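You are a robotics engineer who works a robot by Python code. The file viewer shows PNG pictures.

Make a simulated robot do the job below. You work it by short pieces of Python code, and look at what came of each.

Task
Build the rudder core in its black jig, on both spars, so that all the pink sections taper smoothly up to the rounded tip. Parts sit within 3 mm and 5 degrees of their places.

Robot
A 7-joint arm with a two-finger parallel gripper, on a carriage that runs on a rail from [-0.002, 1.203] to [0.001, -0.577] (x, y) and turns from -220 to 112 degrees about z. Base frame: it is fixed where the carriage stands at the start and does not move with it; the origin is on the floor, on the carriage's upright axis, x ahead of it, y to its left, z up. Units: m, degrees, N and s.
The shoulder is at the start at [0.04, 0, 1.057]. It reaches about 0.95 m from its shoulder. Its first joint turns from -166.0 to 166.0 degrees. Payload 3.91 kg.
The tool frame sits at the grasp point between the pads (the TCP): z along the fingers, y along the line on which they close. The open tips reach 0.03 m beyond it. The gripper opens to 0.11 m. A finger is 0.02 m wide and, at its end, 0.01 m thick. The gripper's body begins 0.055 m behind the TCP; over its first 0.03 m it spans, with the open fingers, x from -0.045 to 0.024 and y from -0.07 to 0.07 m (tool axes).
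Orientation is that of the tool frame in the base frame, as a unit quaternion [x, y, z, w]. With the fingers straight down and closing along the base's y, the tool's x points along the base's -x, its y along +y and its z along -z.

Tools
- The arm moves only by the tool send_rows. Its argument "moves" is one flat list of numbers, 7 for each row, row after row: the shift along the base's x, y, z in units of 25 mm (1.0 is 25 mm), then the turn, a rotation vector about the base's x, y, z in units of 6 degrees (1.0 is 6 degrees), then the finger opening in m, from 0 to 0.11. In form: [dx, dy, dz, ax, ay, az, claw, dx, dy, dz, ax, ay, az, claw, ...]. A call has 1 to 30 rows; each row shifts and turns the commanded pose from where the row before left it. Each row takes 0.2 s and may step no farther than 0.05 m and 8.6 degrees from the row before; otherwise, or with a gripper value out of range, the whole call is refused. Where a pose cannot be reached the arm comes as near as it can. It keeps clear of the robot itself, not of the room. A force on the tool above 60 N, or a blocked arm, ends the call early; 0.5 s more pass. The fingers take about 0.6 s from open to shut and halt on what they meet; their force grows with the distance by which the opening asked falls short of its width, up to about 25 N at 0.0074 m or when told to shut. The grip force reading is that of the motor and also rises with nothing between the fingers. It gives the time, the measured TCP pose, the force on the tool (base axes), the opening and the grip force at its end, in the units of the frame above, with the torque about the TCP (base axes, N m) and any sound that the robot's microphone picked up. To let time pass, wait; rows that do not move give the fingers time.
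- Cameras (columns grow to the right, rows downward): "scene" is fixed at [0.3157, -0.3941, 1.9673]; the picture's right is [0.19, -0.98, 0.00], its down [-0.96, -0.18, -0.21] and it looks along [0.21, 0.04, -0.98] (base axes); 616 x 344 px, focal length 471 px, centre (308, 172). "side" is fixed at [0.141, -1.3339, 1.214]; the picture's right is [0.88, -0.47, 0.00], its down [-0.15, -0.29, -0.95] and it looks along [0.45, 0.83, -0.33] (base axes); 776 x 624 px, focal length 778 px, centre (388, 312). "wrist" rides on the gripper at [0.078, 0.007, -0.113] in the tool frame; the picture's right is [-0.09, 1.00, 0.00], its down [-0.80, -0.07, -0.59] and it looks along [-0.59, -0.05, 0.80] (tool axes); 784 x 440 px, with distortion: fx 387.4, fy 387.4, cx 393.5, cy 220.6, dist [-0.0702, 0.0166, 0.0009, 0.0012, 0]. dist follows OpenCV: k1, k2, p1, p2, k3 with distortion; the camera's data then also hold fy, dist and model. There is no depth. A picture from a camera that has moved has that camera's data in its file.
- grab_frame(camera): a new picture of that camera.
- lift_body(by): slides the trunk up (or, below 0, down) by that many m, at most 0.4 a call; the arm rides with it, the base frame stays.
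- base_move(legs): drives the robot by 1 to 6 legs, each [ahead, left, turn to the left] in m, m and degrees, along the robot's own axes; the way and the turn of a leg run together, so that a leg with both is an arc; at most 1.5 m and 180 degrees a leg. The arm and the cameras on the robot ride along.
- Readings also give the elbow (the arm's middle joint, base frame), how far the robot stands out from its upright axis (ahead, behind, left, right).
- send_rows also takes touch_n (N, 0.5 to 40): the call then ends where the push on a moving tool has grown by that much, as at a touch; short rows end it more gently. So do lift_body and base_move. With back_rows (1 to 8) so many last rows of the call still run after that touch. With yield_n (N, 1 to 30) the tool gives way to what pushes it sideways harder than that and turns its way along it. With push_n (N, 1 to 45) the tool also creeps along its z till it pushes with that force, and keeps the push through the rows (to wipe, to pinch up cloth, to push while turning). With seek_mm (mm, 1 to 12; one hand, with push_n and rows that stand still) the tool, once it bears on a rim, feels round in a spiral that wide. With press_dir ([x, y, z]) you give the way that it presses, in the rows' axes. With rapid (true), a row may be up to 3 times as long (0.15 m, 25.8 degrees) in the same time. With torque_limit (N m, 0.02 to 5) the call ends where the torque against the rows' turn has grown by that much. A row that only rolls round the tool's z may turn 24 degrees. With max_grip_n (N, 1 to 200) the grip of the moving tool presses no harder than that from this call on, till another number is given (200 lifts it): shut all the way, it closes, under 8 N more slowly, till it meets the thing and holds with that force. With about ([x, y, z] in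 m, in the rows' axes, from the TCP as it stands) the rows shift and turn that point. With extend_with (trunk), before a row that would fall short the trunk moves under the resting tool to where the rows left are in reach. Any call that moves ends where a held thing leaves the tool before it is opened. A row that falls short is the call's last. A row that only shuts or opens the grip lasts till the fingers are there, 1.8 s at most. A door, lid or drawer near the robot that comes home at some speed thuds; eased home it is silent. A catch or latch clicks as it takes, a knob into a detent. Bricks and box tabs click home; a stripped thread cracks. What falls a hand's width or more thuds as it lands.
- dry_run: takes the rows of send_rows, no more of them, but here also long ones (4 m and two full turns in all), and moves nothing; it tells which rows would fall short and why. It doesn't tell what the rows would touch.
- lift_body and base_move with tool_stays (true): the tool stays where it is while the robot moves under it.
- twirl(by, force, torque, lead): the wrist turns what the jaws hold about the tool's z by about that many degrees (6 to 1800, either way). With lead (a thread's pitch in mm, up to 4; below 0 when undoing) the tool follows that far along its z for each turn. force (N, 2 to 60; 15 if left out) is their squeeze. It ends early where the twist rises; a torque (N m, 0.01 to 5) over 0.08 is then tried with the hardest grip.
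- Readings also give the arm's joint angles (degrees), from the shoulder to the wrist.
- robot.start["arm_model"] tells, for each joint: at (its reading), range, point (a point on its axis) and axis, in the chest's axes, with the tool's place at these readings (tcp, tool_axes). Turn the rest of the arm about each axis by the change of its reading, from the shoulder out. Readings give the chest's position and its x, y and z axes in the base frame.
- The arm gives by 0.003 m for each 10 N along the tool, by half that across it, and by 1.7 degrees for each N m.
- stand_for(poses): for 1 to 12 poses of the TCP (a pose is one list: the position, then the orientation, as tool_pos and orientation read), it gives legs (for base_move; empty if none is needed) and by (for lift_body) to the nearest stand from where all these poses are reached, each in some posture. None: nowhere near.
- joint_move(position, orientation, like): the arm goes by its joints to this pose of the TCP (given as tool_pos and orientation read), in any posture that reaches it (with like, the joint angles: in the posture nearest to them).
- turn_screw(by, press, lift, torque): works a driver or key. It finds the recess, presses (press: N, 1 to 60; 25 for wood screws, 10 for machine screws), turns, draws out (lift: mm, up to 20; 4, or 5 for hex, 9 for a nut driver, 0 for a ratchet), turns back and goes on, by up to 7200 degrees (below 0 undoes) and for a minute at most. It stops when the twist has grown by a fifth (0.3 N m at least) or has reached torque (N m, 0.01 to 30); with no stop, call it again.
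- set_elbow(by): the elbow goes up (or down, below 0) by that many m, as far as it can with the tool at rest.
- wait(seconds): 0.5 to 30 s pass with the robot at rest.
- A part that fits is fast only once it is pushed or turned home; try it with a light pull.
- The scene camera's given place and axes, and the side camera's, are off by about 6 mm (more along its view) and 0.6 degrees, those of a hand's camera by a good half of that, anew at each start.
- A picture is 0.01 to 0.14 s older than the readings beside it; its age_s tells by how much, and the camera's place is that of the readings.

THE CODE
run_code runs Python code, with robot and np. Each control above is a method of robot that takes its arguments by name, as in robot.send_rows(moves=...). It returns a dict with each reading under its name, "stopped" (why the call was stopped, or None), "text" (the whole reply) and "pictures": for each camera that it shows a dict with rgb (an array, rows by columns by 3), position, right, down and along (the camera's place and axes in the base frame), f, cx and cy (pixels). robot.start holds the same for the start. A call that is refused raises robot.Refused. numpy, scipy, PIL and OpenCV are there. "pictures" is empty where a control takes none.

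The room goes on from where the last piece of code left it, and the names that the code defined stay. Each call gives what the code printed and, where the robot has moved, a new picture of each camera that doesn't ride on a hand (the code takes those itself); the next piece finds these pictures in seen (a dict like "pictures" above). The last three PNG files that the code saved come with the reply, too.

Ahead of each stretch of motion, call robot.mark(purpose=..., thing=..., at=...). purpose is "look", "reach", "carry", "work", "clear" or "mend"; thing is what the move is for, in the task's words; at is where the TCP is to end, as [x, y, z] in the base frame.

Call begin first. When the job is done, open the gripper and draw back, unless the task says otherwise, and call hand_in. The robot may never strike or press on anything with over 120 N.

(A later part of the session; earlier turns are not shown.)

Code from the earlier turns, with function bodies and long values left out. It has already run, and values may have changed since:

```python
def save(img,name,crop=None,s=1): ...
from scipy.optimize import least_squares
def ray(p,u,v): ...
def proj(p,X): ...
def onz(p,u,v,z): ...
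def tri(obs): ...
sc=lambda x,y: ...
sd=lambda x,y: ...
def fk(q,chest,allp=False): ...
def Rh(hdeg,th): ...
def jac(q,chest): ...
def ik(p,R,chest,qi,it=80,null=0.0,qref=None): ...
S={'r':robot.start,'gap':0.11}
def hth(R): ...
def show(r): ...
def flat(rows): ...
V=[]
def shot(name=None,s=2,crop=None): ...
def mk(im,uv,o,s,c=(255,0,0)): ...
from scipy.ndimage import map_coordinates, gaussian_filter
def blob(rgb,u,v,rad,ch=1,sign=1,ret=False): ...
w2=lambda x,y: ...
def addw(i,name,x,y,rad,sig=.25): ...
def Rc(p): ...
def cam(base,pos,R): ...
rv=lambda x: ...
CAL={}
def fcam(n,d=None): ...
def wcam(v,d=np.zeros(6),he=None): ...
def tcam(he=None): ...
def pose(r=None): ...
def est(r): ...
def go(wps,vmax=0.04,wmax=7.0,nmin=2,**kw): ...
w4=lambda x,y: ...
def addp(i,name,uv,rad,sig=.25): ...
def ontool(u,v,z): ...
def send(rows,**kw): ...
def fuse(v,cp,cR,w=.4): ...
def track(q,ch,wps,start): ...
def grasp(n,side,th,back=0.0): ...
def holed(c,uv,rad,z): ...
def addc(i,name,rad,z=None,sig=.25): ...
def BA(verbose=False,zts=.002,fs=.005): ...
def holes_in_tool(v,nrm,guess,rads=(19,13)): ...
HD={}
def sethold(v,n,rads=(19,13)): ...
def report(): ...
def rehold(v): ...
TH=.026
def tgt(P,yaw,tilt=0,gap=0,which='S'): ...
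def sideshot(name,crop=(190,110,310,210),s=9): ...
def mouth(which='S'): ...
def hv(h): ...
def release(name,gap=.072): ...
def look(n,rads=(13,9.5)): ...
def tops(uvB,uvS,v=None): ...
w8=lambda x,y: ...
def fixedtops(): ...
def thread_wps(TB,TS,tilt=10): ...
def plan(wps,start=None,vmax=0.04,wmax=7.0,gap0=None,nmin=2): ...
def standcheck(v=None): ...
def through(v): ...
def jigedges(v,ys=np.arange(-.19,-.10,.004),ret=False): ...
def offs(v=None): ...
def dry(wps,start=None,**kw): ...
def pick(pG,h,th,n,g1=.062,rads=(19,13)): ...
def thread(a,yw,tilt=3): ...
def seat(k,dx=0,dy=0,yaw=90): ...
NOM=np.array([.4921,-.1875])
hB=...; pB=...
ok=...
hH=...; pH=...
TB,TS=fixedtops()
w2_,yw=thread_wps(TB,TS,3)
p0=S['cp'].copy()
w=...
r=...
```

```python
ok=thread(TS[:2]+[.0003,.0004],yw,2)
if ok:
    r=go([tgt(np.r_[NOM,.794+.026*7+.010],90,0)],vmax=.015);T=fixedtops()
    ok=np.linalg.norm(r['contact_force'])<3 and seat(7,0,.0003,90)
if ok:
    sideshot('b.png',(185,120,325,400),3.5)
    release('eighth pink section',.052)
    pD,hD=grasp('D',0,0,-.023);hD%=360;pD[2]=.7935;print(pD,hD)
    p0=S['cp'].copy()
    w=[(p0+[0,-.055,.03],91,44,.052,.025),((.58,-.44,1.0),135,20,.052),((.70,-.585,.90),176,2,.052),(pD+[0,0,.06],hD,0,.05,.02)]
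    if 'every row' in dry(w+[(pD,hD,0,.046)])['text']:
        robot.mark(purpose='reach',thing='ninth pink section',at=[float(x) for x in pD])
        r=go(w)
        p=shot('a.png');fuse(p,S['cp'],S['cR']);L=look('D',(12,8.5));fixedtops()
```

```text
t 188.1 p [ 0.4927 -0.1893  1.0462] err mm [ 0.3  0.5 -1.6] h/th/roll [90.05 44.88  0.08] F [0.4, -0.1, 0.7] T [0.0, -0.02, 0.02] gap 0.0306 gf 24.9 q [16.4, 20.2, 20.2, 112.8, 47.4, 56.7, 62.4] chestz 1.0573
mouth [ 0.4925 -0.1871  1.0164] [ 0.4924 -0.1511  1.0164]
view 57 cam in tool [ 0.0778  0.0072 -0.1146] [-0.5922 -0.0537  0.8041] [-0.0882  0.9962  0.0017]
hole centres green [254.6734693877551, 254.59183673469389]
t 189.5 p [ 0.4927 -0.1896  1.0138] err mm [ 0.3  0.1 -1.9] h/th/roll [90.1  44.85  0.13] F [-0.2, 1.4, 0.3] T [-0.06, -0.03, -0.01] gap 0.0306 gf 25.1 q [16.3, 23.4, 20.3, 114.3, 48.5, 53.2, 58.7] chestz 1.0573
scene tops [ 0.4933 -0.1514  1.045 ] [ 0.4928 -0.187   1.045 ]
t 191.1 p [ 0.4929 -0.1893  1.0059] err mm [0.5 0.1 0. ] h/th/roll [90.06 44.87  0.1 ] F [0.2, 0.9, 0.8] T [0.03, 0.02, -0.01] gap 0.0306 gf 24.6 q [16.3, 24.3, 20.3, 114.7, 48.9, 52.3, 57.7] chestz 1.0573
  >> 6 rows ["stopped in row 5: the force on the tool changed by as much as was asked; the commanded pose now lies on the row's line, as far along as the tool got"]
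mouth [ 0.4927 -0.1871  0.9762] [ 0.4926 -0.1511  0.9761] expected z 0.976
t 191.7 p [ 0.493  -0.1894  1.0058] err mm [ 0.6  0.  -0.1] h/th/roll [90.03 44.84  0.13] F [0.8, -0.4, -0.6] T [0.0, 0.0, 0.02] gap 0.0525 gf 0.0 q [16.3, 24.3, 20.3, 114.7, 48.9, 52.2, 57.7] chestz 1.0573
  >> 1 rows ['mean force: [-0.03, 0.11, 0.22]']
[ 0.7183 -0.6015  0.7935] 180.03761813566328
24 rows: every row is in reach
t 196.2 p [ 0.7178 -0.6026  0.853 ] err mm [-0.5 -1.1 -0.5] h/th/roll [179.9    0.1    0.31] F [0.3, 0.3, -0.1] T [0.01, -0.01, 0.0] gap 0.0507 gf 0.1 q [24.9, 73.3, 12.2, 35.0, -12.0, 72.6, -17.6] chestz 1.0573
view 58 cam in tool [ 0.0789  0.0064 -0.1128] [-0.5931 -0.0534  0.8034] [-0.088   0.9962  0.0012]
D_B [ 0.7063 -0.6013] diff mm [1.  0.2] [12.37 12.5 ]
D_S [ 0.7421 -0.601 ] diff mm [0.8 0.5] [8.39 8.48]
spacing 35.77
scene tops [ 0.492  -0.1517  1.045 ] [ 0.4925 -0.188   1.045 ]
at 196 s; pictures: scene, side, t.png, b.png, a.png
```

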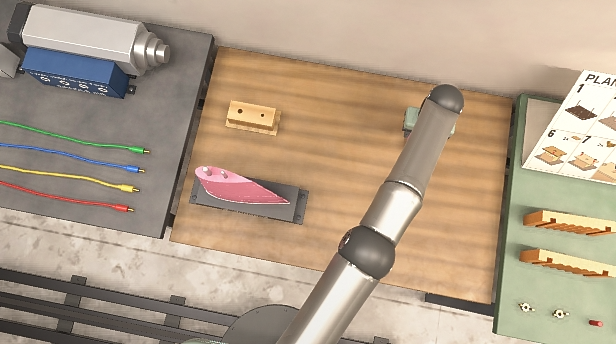

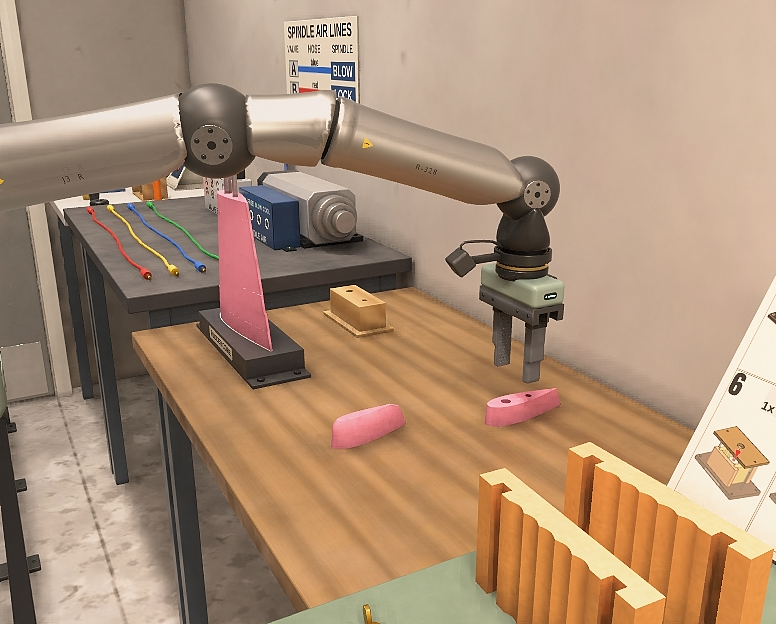

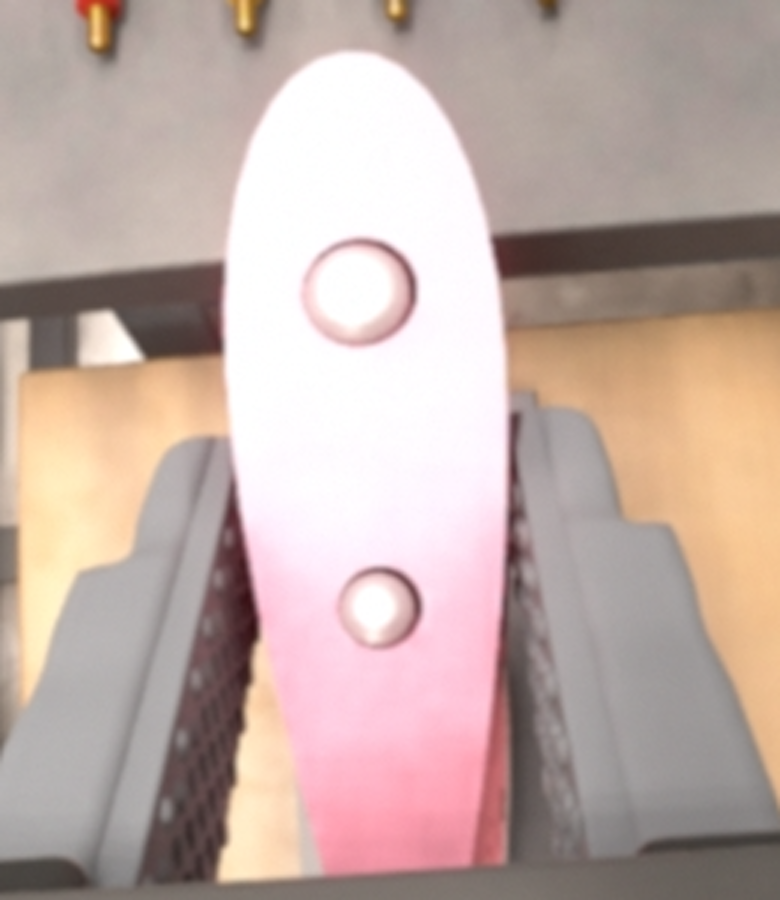

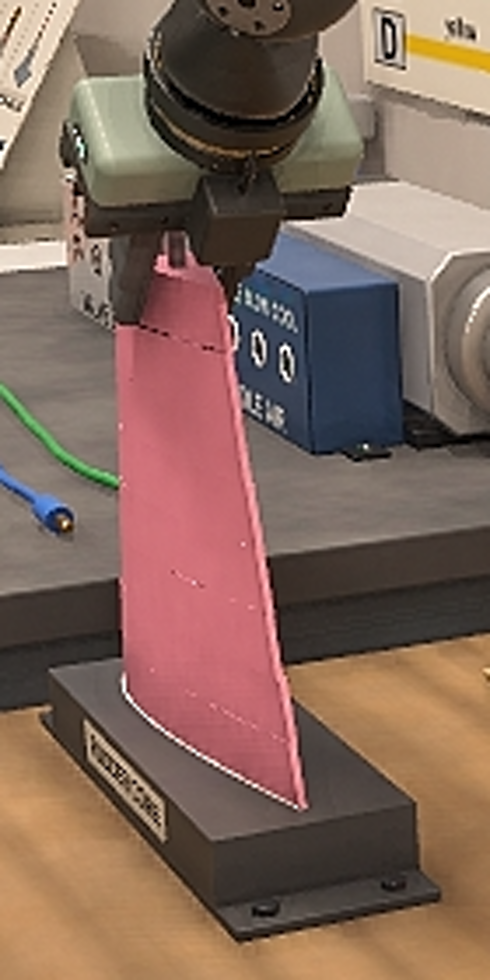

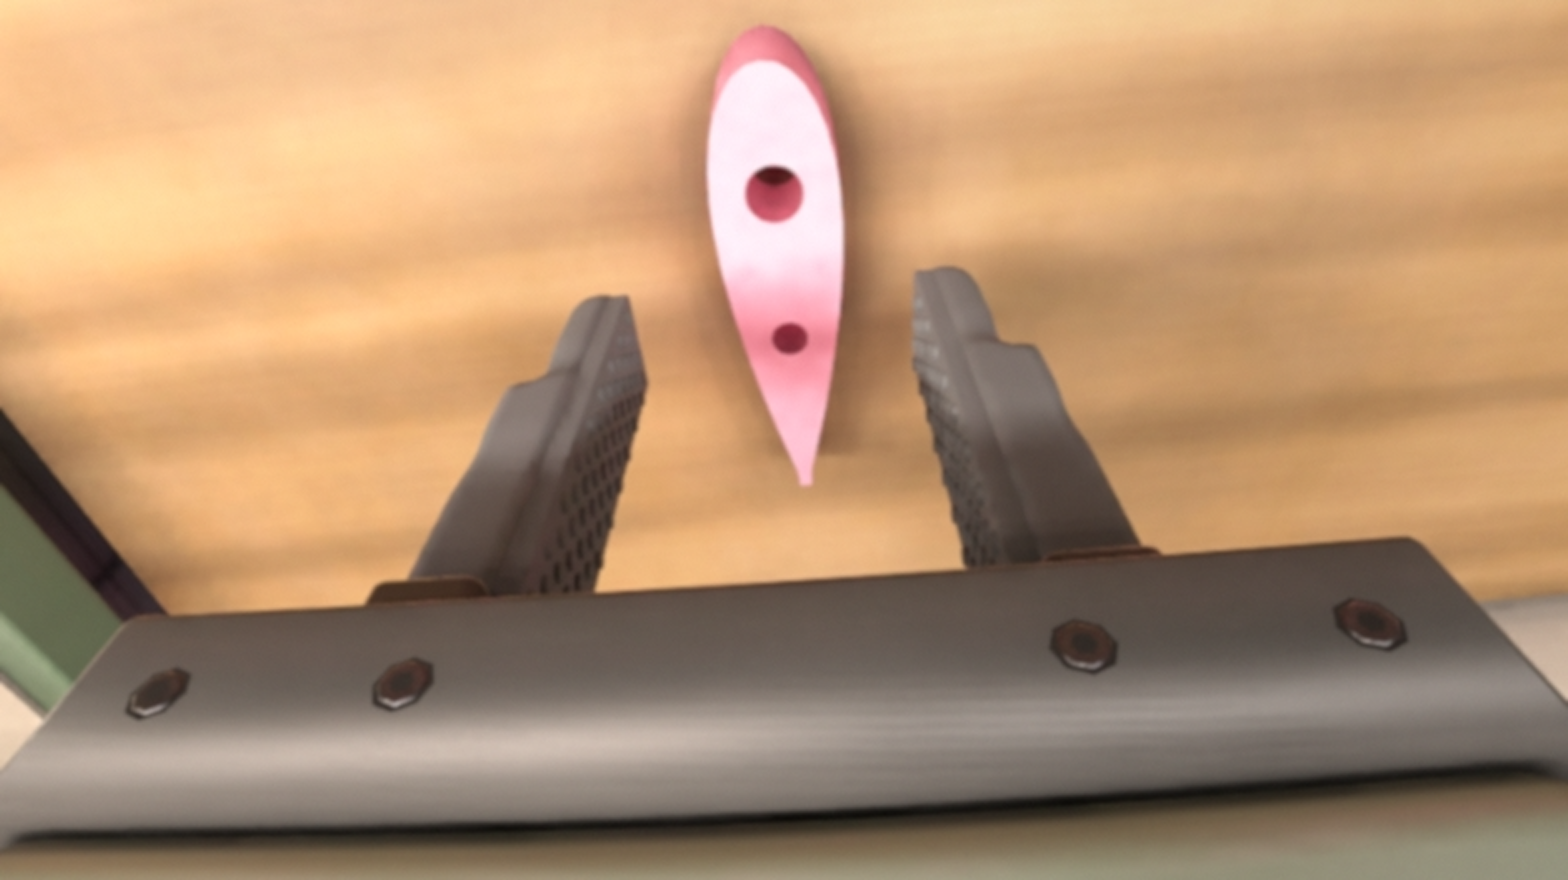

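```python
VD=V[-1];c=wcam(VD);B_,S_=L
k=.036/np.linalg.norm(B_-S_);ax=(B_-S_)/np.linalg.norm(B_-S_);lat=np.cross([0,0,1],ax)
def secxy(uv,z): 
    X=onz(c,*uv,z)-B_;return np.array([X@ax,X@lat])*k*1e3
zt_=CAL['zs']-.026
print('nose top',secxy(w2(762,60),CAL['zs']),'te top',secxy(w2(806,486),CAL['zs']),'nose bottom',secxy(w2(765,26),zt_),'sides',secxy(w2(708,190),CAL['zs']),secxy(w2(843,215),CAL['zs']))
r=pick(pD+[.001,.0008,0],hD,0,'D',.044,(18,12))
TB,TS=fixedtops();w2_,yw=thread_wps(TB,TS,0)
p0=S['cp'].copy()
w=[(p0+[-.003,.002,.05],hD,0,0,.025),((.65,-.53,.95),160,0,0),((.56,-.40,1.075),120,0,0),((.50,-.27,1.105),94,0,0),tgt((TS[0],TS[1]-.012,1.066),yw,0)+(.03,),tgt((TS[0],TS[1],1.051),yw,0)+(.012,)]
robot.mark(purpose='carry',thing='ninth pink section',at=[.492,-.165,1.036])
if .02<r['finger_gap']<.032 and 'every row' in dry(w)['text']:
    r=go(w);print('mouth',mouth(),mouth('B'))
    p=shot('a.png',2);fuse(p,S['cp'],S['cR']);standcheck();sideshot('b.png')
```

```text
nose top [27.4978 -0.5733] te top [-83.178   -0.0837] nose bottom [30.2543 -1.0601] sides [ 2.4616 14.1792] [ -6.1864 -14.8115]
t 197.9 p [ 0.7177 -0.601   0.7933] err mm [-1.6 -0.3 -0.2] h/th/roll [-179.72    0.13    0.3 ] F [-0.5, 0.5, 0.2] T [0.03, 0.0, -0.02] gap 0.0439 gf 0.0 q [24.4, 78.9, 11.7, 33.1, -12.1, 68.9, -18.0] chestz 1.0573
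t 198.8 p [ 0.7177 -0.6009  0.7932] err mm [-1.5 -0.2 -0.3] h/th/roll [-179.72    0.13    0.3 ] F [-0.4, 0.2, 0.7] T [0.0, 0.0, -0.03] gap 0.0297 gf 24.8 q [24.4, 78.9, 11.7, 33.1, -12.1, 68.9, -18.0] chestz 1.0573
  >> 1 rows ['mean force: [-0.1, 0.01, 0.05]']
view 59 cam in tool [ 0.0791  0.0066 -0.1134] [-0.5919 -0.053   0.8043] [-0.0877  0.9962  0.0012]
scale 1.0098 diam [12.67 12.79  8.48  8.75]
in hand (h,left,up) mm: thick [10.73  0.64 -8.89] thin [-25.27   0.4   -8.89] yaw 0.38 th 0.08
scene tops [ 0.492  -0.1519  1.045 ] [ 0.4923 -0.188   1.045 ]
22 rows: every row is in reach
t 203.6 p [ 0.4923 -0.1625  1.0846] err mm [-0.5  0.3 -1.3] h/th/roll [90.09  0.11  0.2 ] F [-0.6, 0.7, -0.6] T [-0.03, -0.03, 0.0] gap 0.0297 gf 24.6 q [-15.1, 16.6, 7.5, 99.1, -2.4, 64.2, 113.3] chestz 1.0575
mouth [ 0.492  -0.1878  1.0497] [ 0.4917 -0.1518  1.0497]
view 60 cam in tool [ 0.0776  0.0072 -0.1139] [-0.5922 -0.0543  0.804 ] [-0.0894  0.996   0.0014]
stand hole check mm [-0.4 -0.2  0. ]
at 204 s; pictures: scene, side, g.png, a.png, b.png
```

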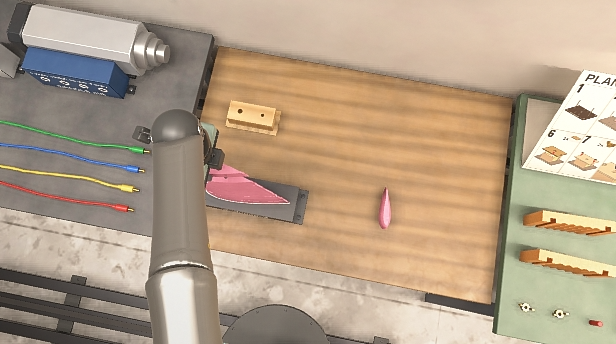

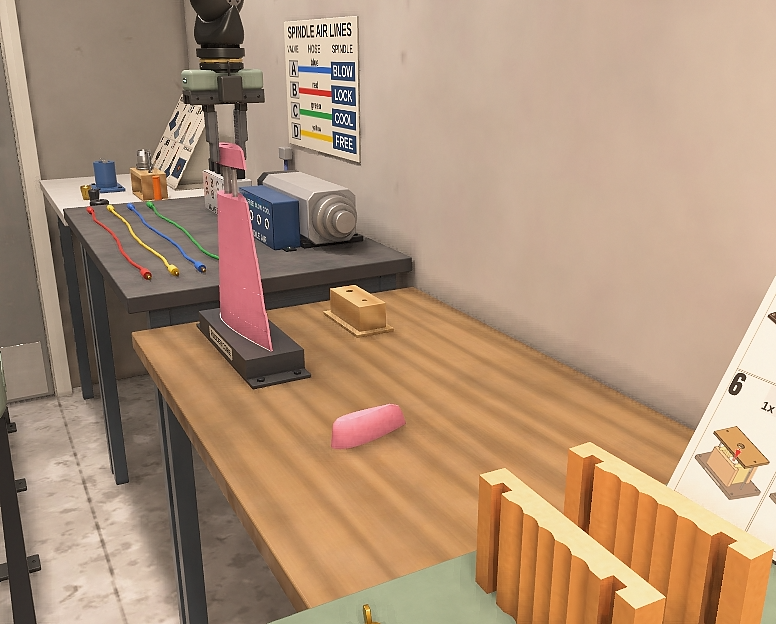

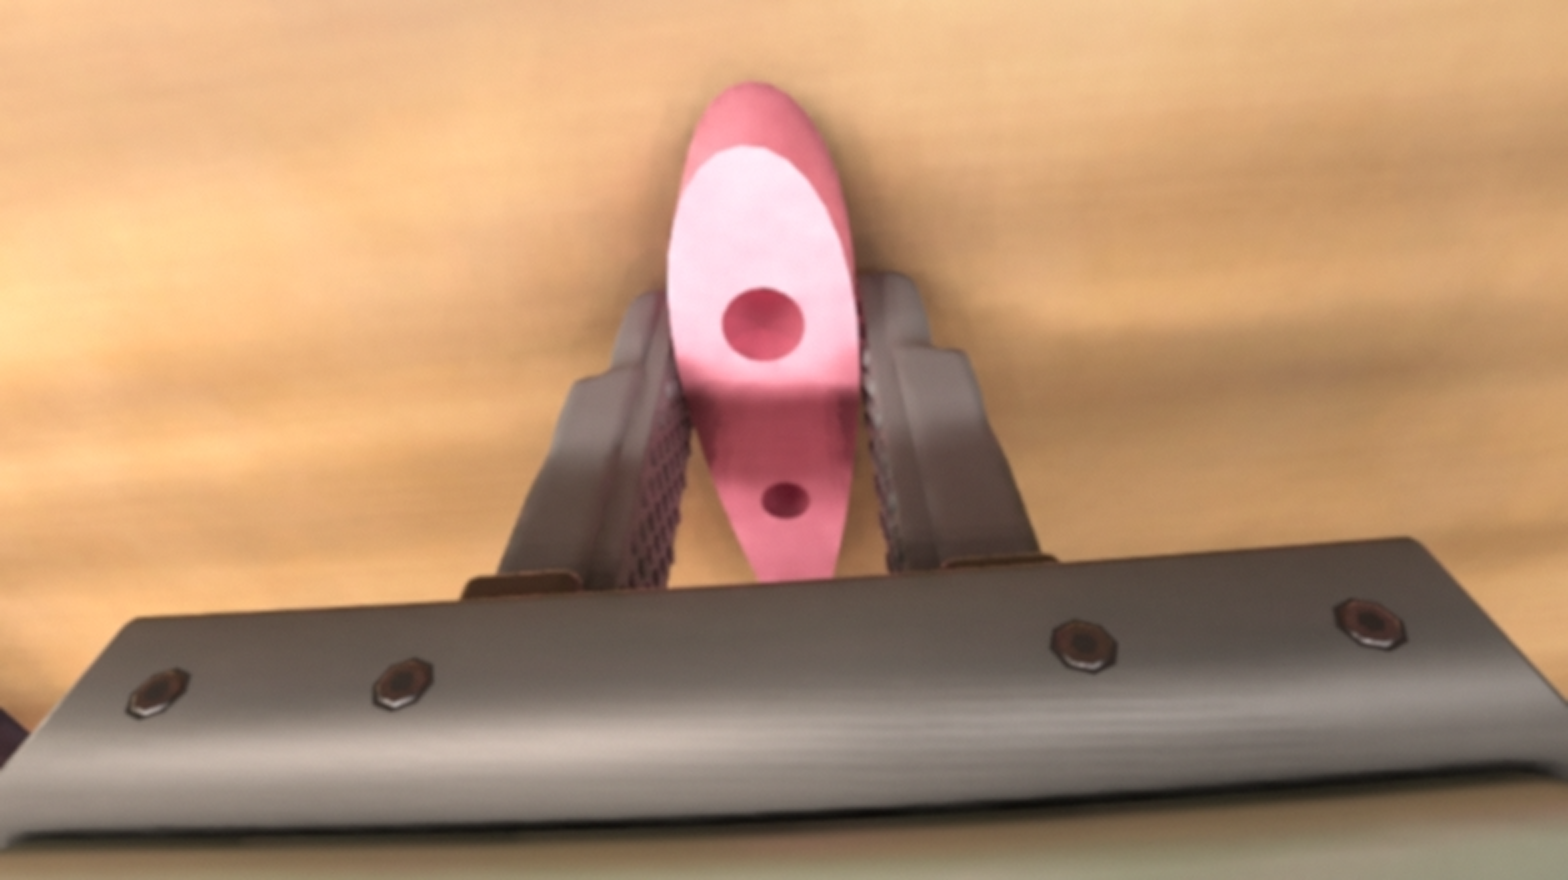

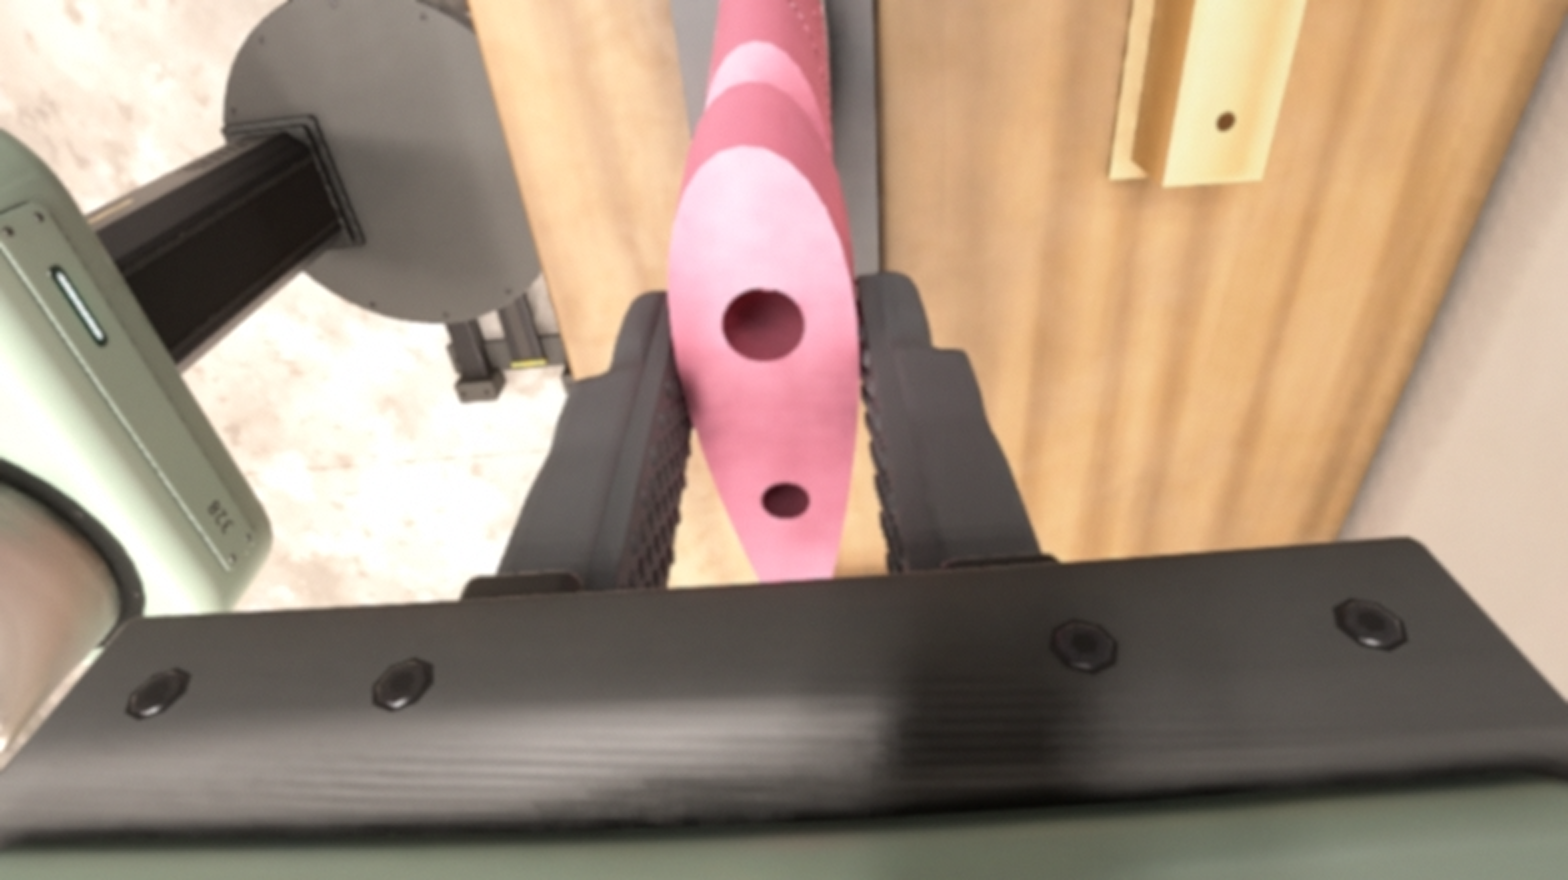

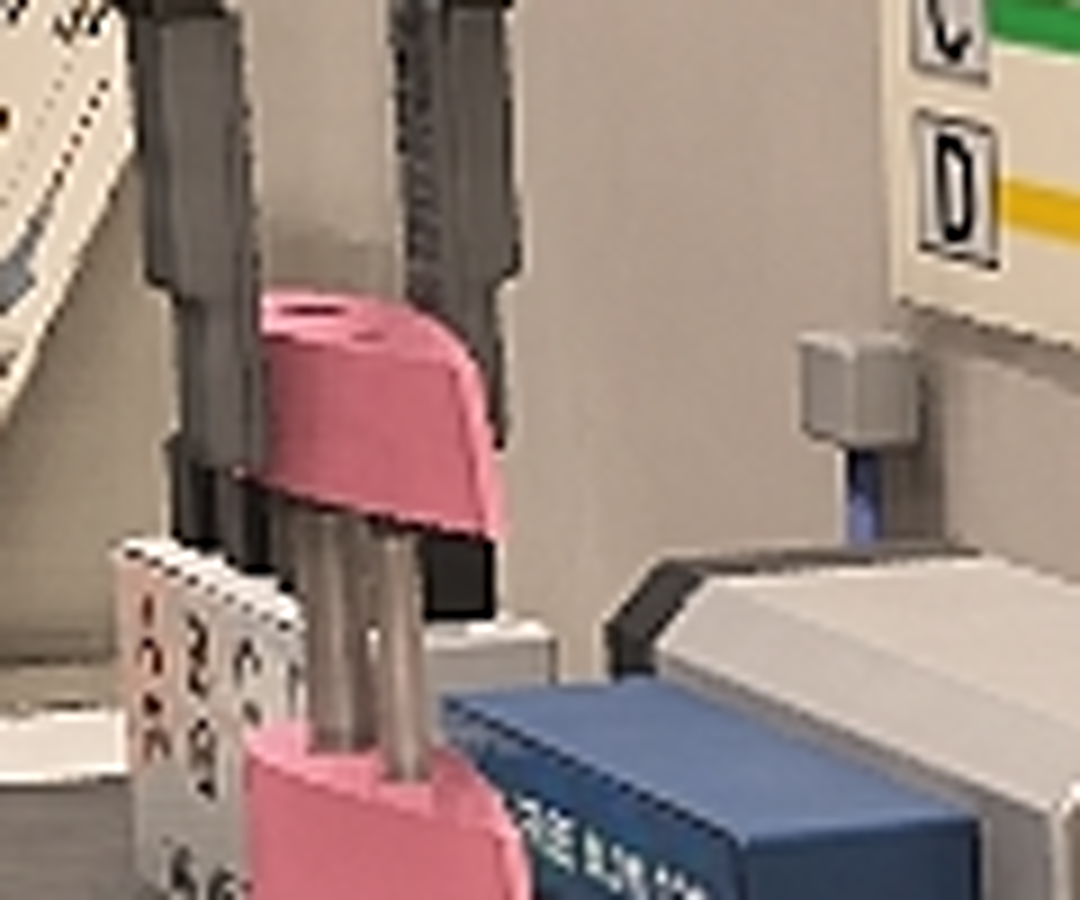

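```python
a=TS[:2]+[0,.0002]
r=go([tgt(np.r_[a,1.037],yw-.2,0),tgt(np.r_[NOM,1.018],89.9,0),tgt(np.r_[NOM,.996],89.9,0)],vmax=.005,touch_n=3)
print('mouth',mouth(),mouth('B'))
p=shot('a.png',2);fuse(p,S['cp'],S['cR']);sideshot('b.png',(185,120,325,400),3.5);VDseat=p
```

```text
t 205.0 p [ 0.4929 -0.1624  1.0779] err mm [-0.1  0.3  0. ] h/th/roll [90.15  0.14  0.19] F [-0.4, -0.1, 0.1] T [0.0, 0.0, 0.01] gap 0.0296 gf 25.6 q [-15.2, 17.1, 7.4, 99.5, -2.4, 63.3, 113.2] chestz 1.0575
  >> 14 rows ["stopped in row 5: the force on the tool changed by as much as was asked; the commanded pose now lies on the row's line, as far along as the tool got"]
mouth [ 0.4926 -0.1877  1.043 ] [ 0.4922 -0.1517  1.043 ]
view 61 cam in tool [ 0.0783  0.0082 -0.1135] [-0.5929 -0.0522  0.8036] [-0.0885  0.9961 -0.0007]
at 205 s; pictures: scene, side, a.png, b.png
```

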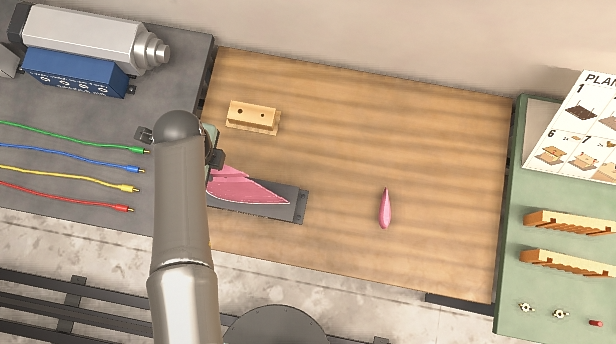

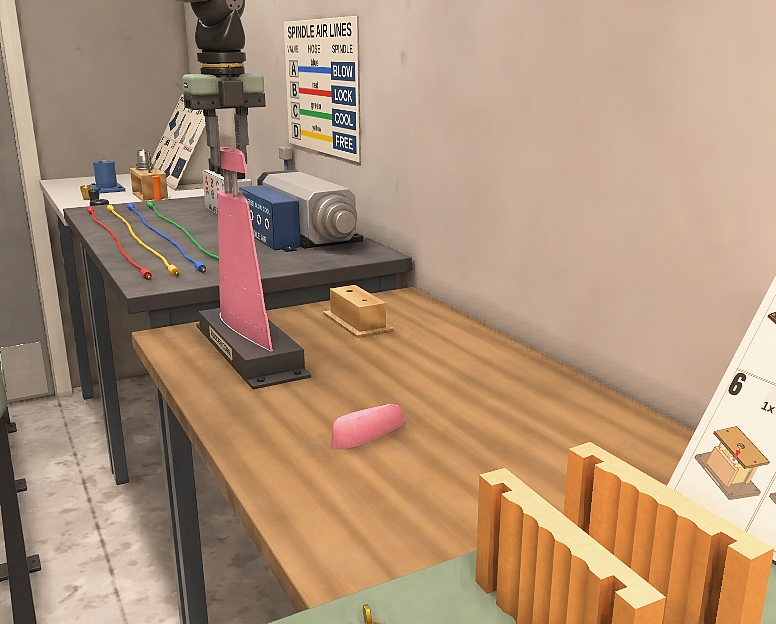

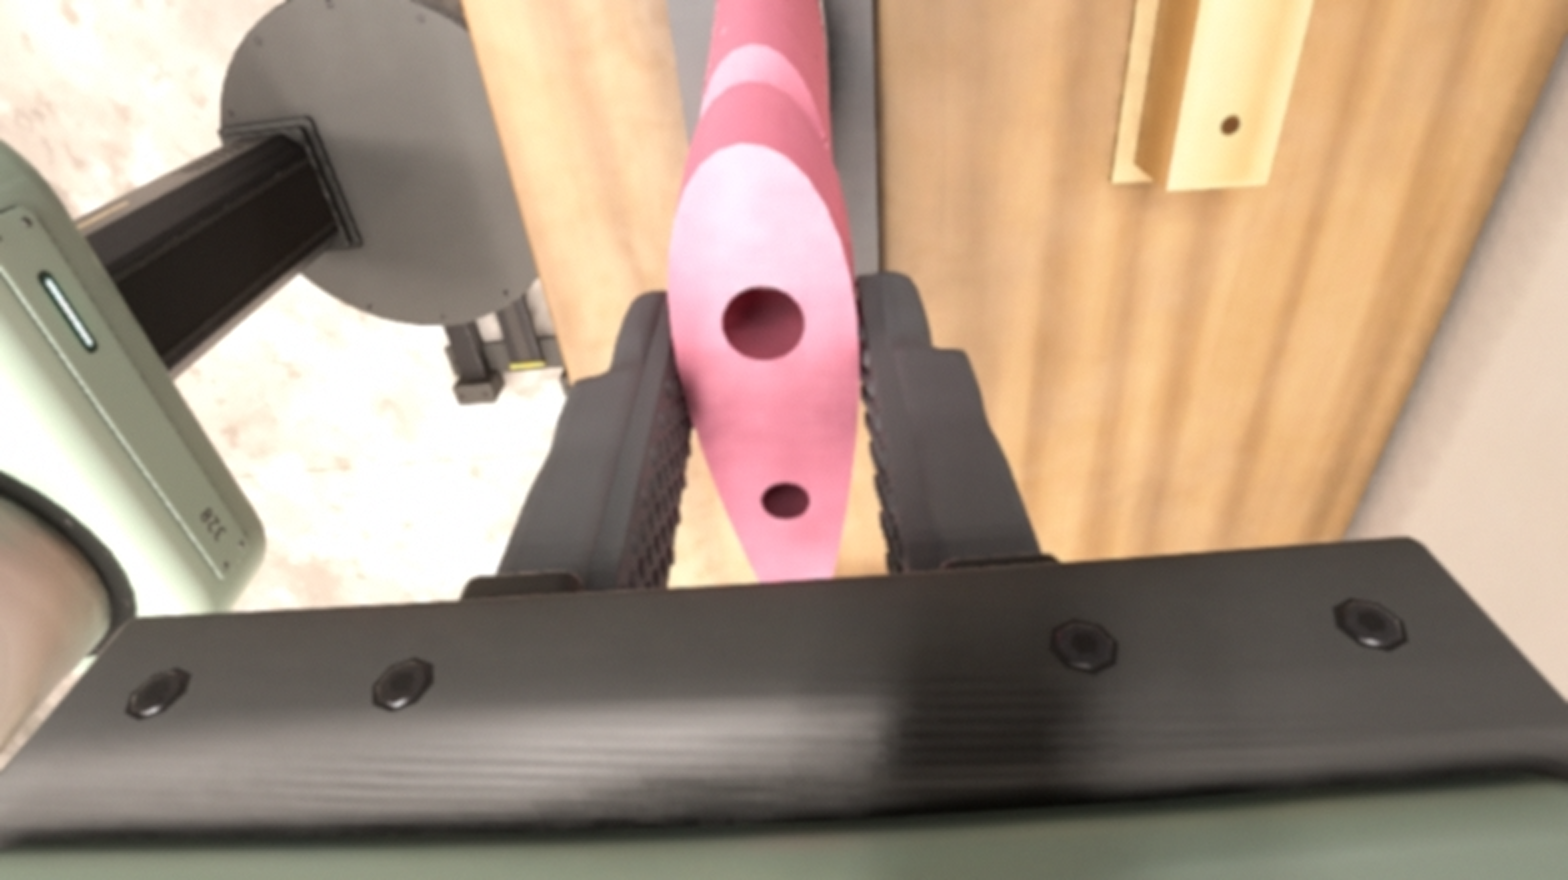

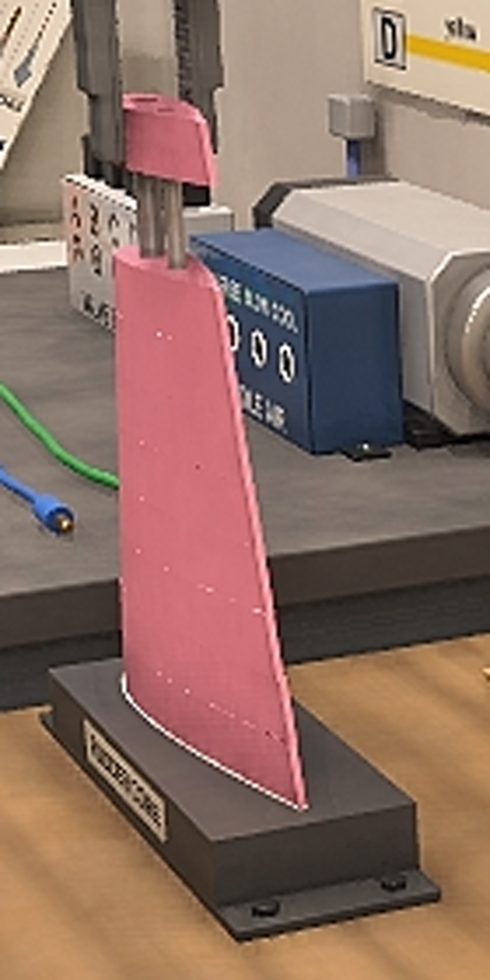

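```python
save(V[60]['rgb'],'a.png',(325,0,440,115),8);save(V[61]['rgb'],'b.png',(325,0,440,115),8)
# airfoil model from the ninth section's top face
def foil(xi,chord,tc,te=.0012):
    return 5*tc*chord*(.2969*np.sqrt(xi)-.126*xi-.3516*xi**2+.2843*xi**3-.1036*xi**4)+te*xi
def edgepts(v,c,P,N,ch=1,rng=.002,sign=None):
    """P: predicted 3D outline points, N: outward normals; returns refined points"""
    g=v['rgb'][...,ch].astype(float) if isinstance(ch,int) else ch(v['rgb'].astype(float));out=[];t=np.arange(-rng,rng,.00005)
    for p_,n_ in zip(P,N):
        uv=proj(c,p_+np.outer(t,n_));d=np.gradient(gaussian_filter(map_coordinates(g,[uv[:,1],uv[:,0]],order=3,mode='nearest'),4,mode='nearest'))
        d=np.abs(d) if sign is None else d*sign
        out.append(p_+t[d.argmax()]*n_)
    return np.array(out)
def outline(nose,chord,tc,xi):
    xi=np.array(xi);a=np.c_[nose-np.abs(xi)*chord,np.sign(xi)*foil(np.abs(xi),chord,tc)]
    e=1e-5;x2=np.abs(xi)+e;b=np.c_[nose-x2*chord,np.sign(xi)*foil(x2,chord,tc)];T=b-a;T/=np.linalg.norm(T,axis=1)[:,None]
    N=np.c_[T[:,1],-T[:,0]]*np.sign(xi)[:,None];return a,N
XI=np.r_[-np.linspace(.98,.04,30)**2,np.linspace(.04,.98,30)**2]
c=wcam(VD);a,N=outline(.0275,.1107,.26,XI)
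E=edgepts(VD,c,B_+(np.outer(a[:,0],ax)+np.outer(a[:,1],lat))/k,np.outer(N[:,0],ax)+np.outer(N[:,1],lat),ch=2,sign=-1)
E2=np.c_[(E-B_)@ax,(E-B_)@lat]*k
def dist_to(pts,nose,chord,tc):
    xi=np.r_[-np.linspace(1,.003,500)**2,np.linspace(.003,1,500)**2];a,N=outline(nose,chord,tc,xi)
    j=((pts[:,None]-a[None])**2).sum(2).argmin(1);return ((pts-a[j])*N[j]).sum(1)
f=least_squares(lambda x:1e3*dist_to(E2-[0,x[3]]-np.outer(E2[:,0],[0,x[4]]),*x[:3]),[.0275,.1107,.26,0,0],x_scale=[.001,.001,.01,.001,.01],loss='soft_l1',f_scale=.15);print(f.x,np.round(f.fun,2))
DTOP=f.x[:3]
```

```text
[ 0.0276  0.1073  0.2669 -0.      0.0008] [ 0.42  0.05 -0.05 -0.03 -0.11 -0.07 -0.09 -0.1  -0.    0.05 -0.   -0.   -0.04  0.02 -0.02  0.05  0.12  0.15  0.03  0.12  0.01 -0.   -0.   -0.01
 -0.   -0.05 -0.   -0.05  0.01 -0.09 -0.1  -0.   -0.06  0.04 -0.01  0.03  0.08  0.19  0.2   0.06  0.02 -0.01  0.01 -0.01  0.02  0.01 -0.05 -0.05
 -0.01 -0.   -0.15 -0.04 -0.17 -0.06 -0.03 -0.06  0.03 -0.03  0.13  0.35]
at 205 s; pictures: a.png, b.png
```

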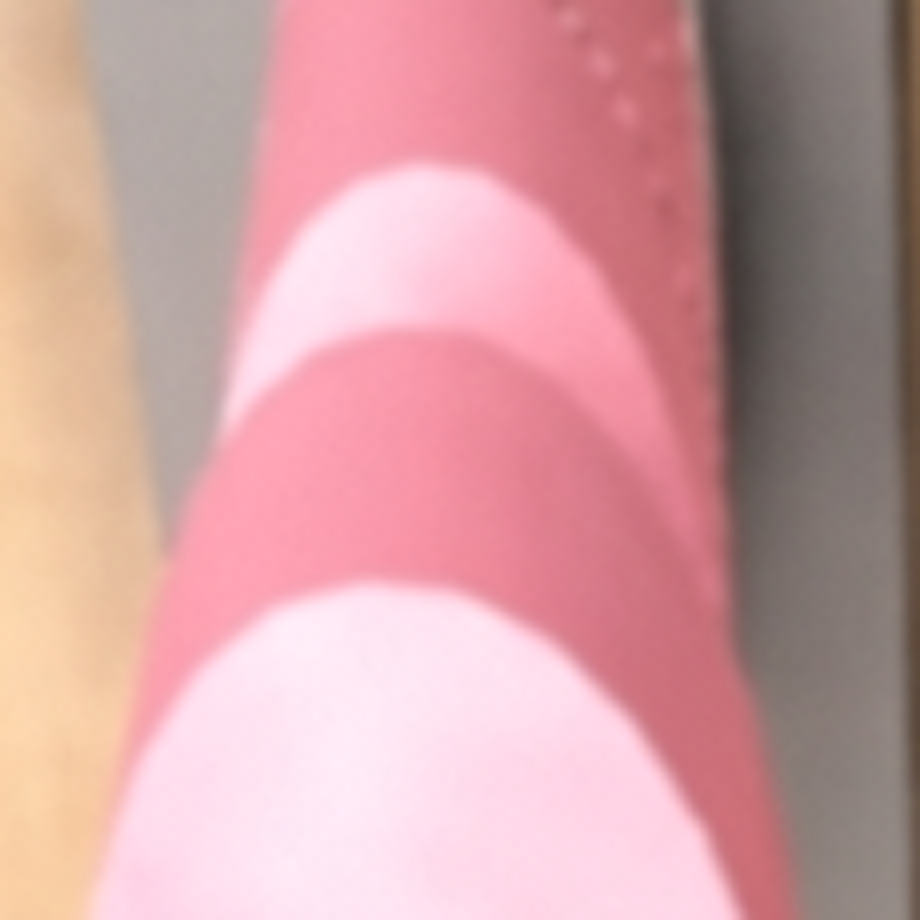

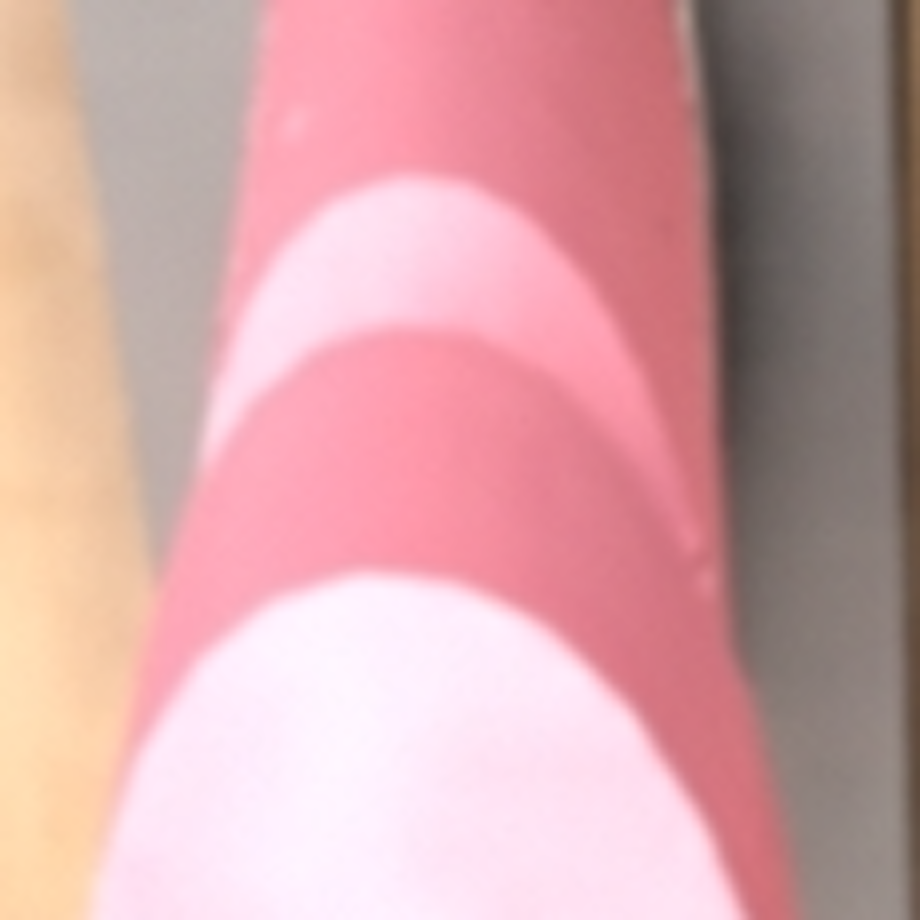

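```python
def fitplane(v,c,O,ax,up,prof,xi,ch=2,sign=-1,yawfree=False,rng=.0025):
    """fit in-plane shift (and yaw) of an outline whose thick hole is at O"""
    lat=np.cross(up,ax);x=np.zeros(3)
    for it in range(3):
        ca,sa=np.cos(x[2]),np.sin(x[2]);a2,l2=ca*ax+sa*lat,ca*lat-sa*ax;O2=O+x[0]*ax+x[1]*lat
        a,N=outline(*prof,xi);P=O2+np.outer(a[:,0],a2)+np.outer(a[:,1],l2);Nn=np.outer(N[:,0],a2)+np.outer(N[:,1],l2)
        E=edgepts(v,c,P,Nn,ch=ch,sign=sign,rng=rng if it==0 else .001);d=((E-P)*Nn).sum(1)
        A=np.c_[N[:,0],N[:,1],(a[:,0]*N[:,1]-a[:,1]*N[:,0])*yawfree]
        f=least_squares(lambda z:1e3*(A@z-d),np.zeros(3),x_scale=[.001,.001,.02],loss='soft_l1',f_scale=.1);x=x+f.x*[1,1,yawfree]
    print('  shift mm',np.round(x[:2]*1e3,2),'yaw %.2f'%np.degrees(x[2]),'rms %.2f'%np.sqrt(np.mean(f.fun**2)))
    return O+x[0]*ax+x[1]*lat,x
DBOT=(.0306,.1193,.257)
xn=np.r_[-np.linspace(.3,.03,10)**2,np.linspace(.03,.3,10)**2];xm=np.r_[-np.linspace(.45,.03,14)**2,np.linspace(.03,.45,14)**2]
ez=np.array([0,0,1.]);ey=np.array([0,1.,0])
for i in(59,60,61):
    v=V[i];tc_=tcam();axt=(HD['B']-HD['S'])/.036
    print(i);ot,_=fitplane(v,tc_,HD['B'],axt,HD['n'],DTOP,xm,ch=1)
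    ob,_=fitplane(v,tc_,HD['B']-TH*HD['n'],axt,HD['n'],DBOT,xn,ch=(lambda g:g[...,2]-g[...,1]) if i==59 else 1,sign=-1 if i==59 else 1)
    if i>59:
        c=wcam(v);oh,_=fitplane(v,c,np.array([.4922,-.1517,1.0035]),ey,ez,DBOT,xn,ch=1)
        print('  held bottom thick hole',v['ep']+v['eR']@ob,'below',oh)
    holes_in_tool(v,HD['n'],[HD['B'],HD['S']],(18,12))
print(HD)
s=robot.grab_frame(camera='side')['pictures']['side'];save(s['rgb'],'b.png',(200,135,265,210),14)
```

```text
59
  shift mm [-0.06  0.05] yaw 0.00 rms 0.09
  shift mm [ 0.14 -0.41] yaw 0.00 rms 0.06
scale 1.0000 diam [12.67 12.79  8.48  8.75]
60
  shift mm [-0.1   0.02] yaw 0.00 rms 0.27
  shift mm [ 0.1  -0.48] yaw 0.00 rms 0.23
  shift mm [-0.9   0.66] yaw 0.00 rms 0.08
  held bottom thick hole [ 0.4924 -0.1518  1.0502] below [ 0.4915 -0.1526  1.0035]
scale 1.0015 diam [12.53 12.75  8.39  8.66]
61
  shift mm [ 0.21 -0.03] yaw 0.00 rms 0.20
  shift mm [ 0.14 -0.42] yaw 0.00 rms 0.23
  shift mm [-0.27  0.64] yaw 0.00 rms 0.06
  held bottom thick hole [ 0.4927 -0.1516  1.043 ] below [ 0.4916 -0.152   1.0035]
scale 0.9929 diam [12.52 12.64  8.42  8.58]
{'B': array([ 0.0107, -0.0006,  0.0089]), 'S': array([-0.0253, -0.0004,  0.0089]), 'n': array([ 0.0014,  0.0032, -1.    ]), 'th': np.float64(0.07890842702113894), 'name': 'D', 'rads': (18, 12), 'yaw': np.float64(0.3775142622069104)}
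at 205 s; pictures: b.png
```

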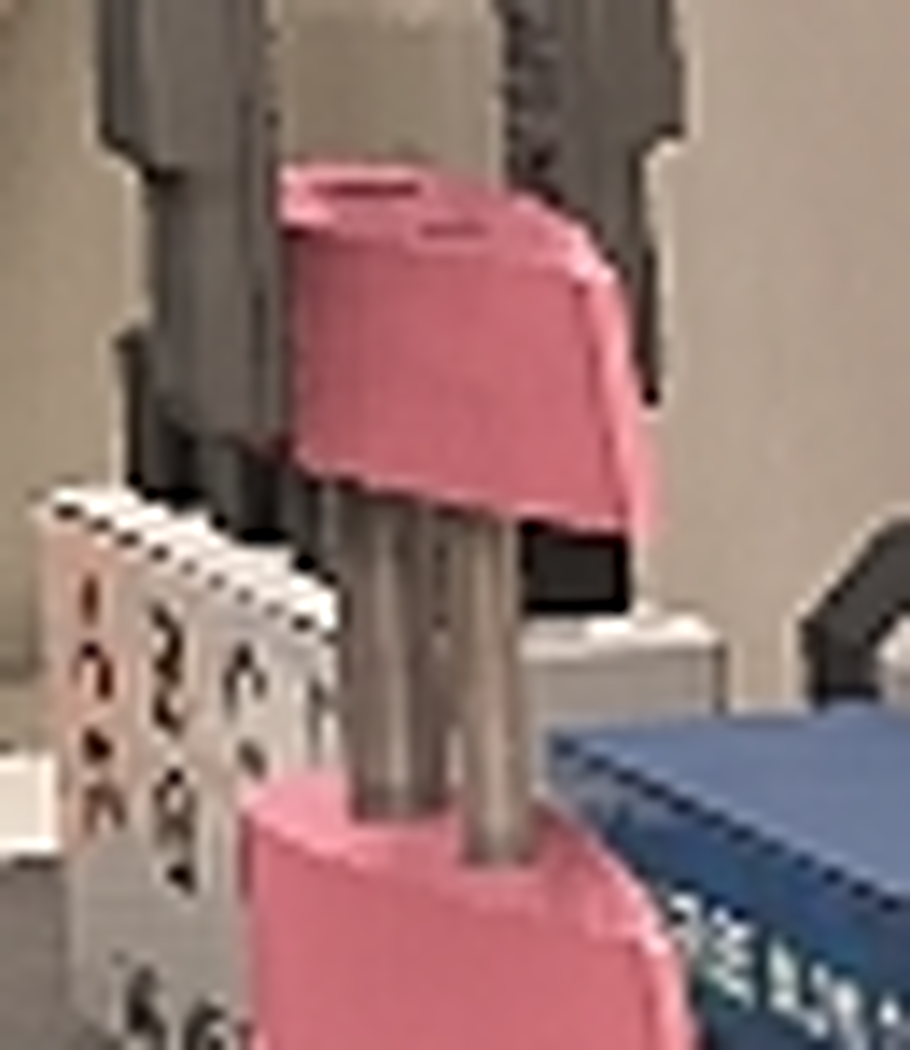

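```python
a=np.array([.4923-.0013,-.1881])
r=go([tgt(np.r_[a,1.0425],yw-.3,0,)+(.0015,),tgt(np.r_[a,1.036],yw-.3,0)+(.003,),tgt(np.r_[a+[.0005,.0004],1.018],89.9,0),tgt(np.r_[a+[.0006,.0005],.996],89.9,0)],vmax=.005,touch_n=4)
print('mouth',mouth(),mouth('B'))
p=shot('a.png',2);fuse(p,S['cp'],S['cR']);sideshot('b.png',(185,120,325,400),3.5);VDseat=p
```

```text
t 208.2 p [ 0.4919 -0.1619  1.036 ] err mm [-0.4  0.5  0. ] h/th/roll [89.58  0.1   0.1 ] F [0.2, -0.1, 1.2] T [-0.01, -0.01, 0.01] gap 0.0296 gf 24.9 q [-15.7, 19.5, 7.0, 103.2, -2.7, 57.3, 114.1] chestz 1.0575
  >> 13 rows ["stopped in row 13: the force on the tool changed by as much as was asked; the commanded pose now lies on the row's line, as far along as the tool got"]
mouth [ 0.4913 -0.1871  1.0011] [ 0.4913 -0.1511  1.0011]
view 62 cam in tool [ 0.0779  0.0062 -0.1146] [-0.5924 -0.0544  0.8038] [-0.0896  0.996   0.0014]
at 208 s; pictures: scene, side, a.png, b.png
```

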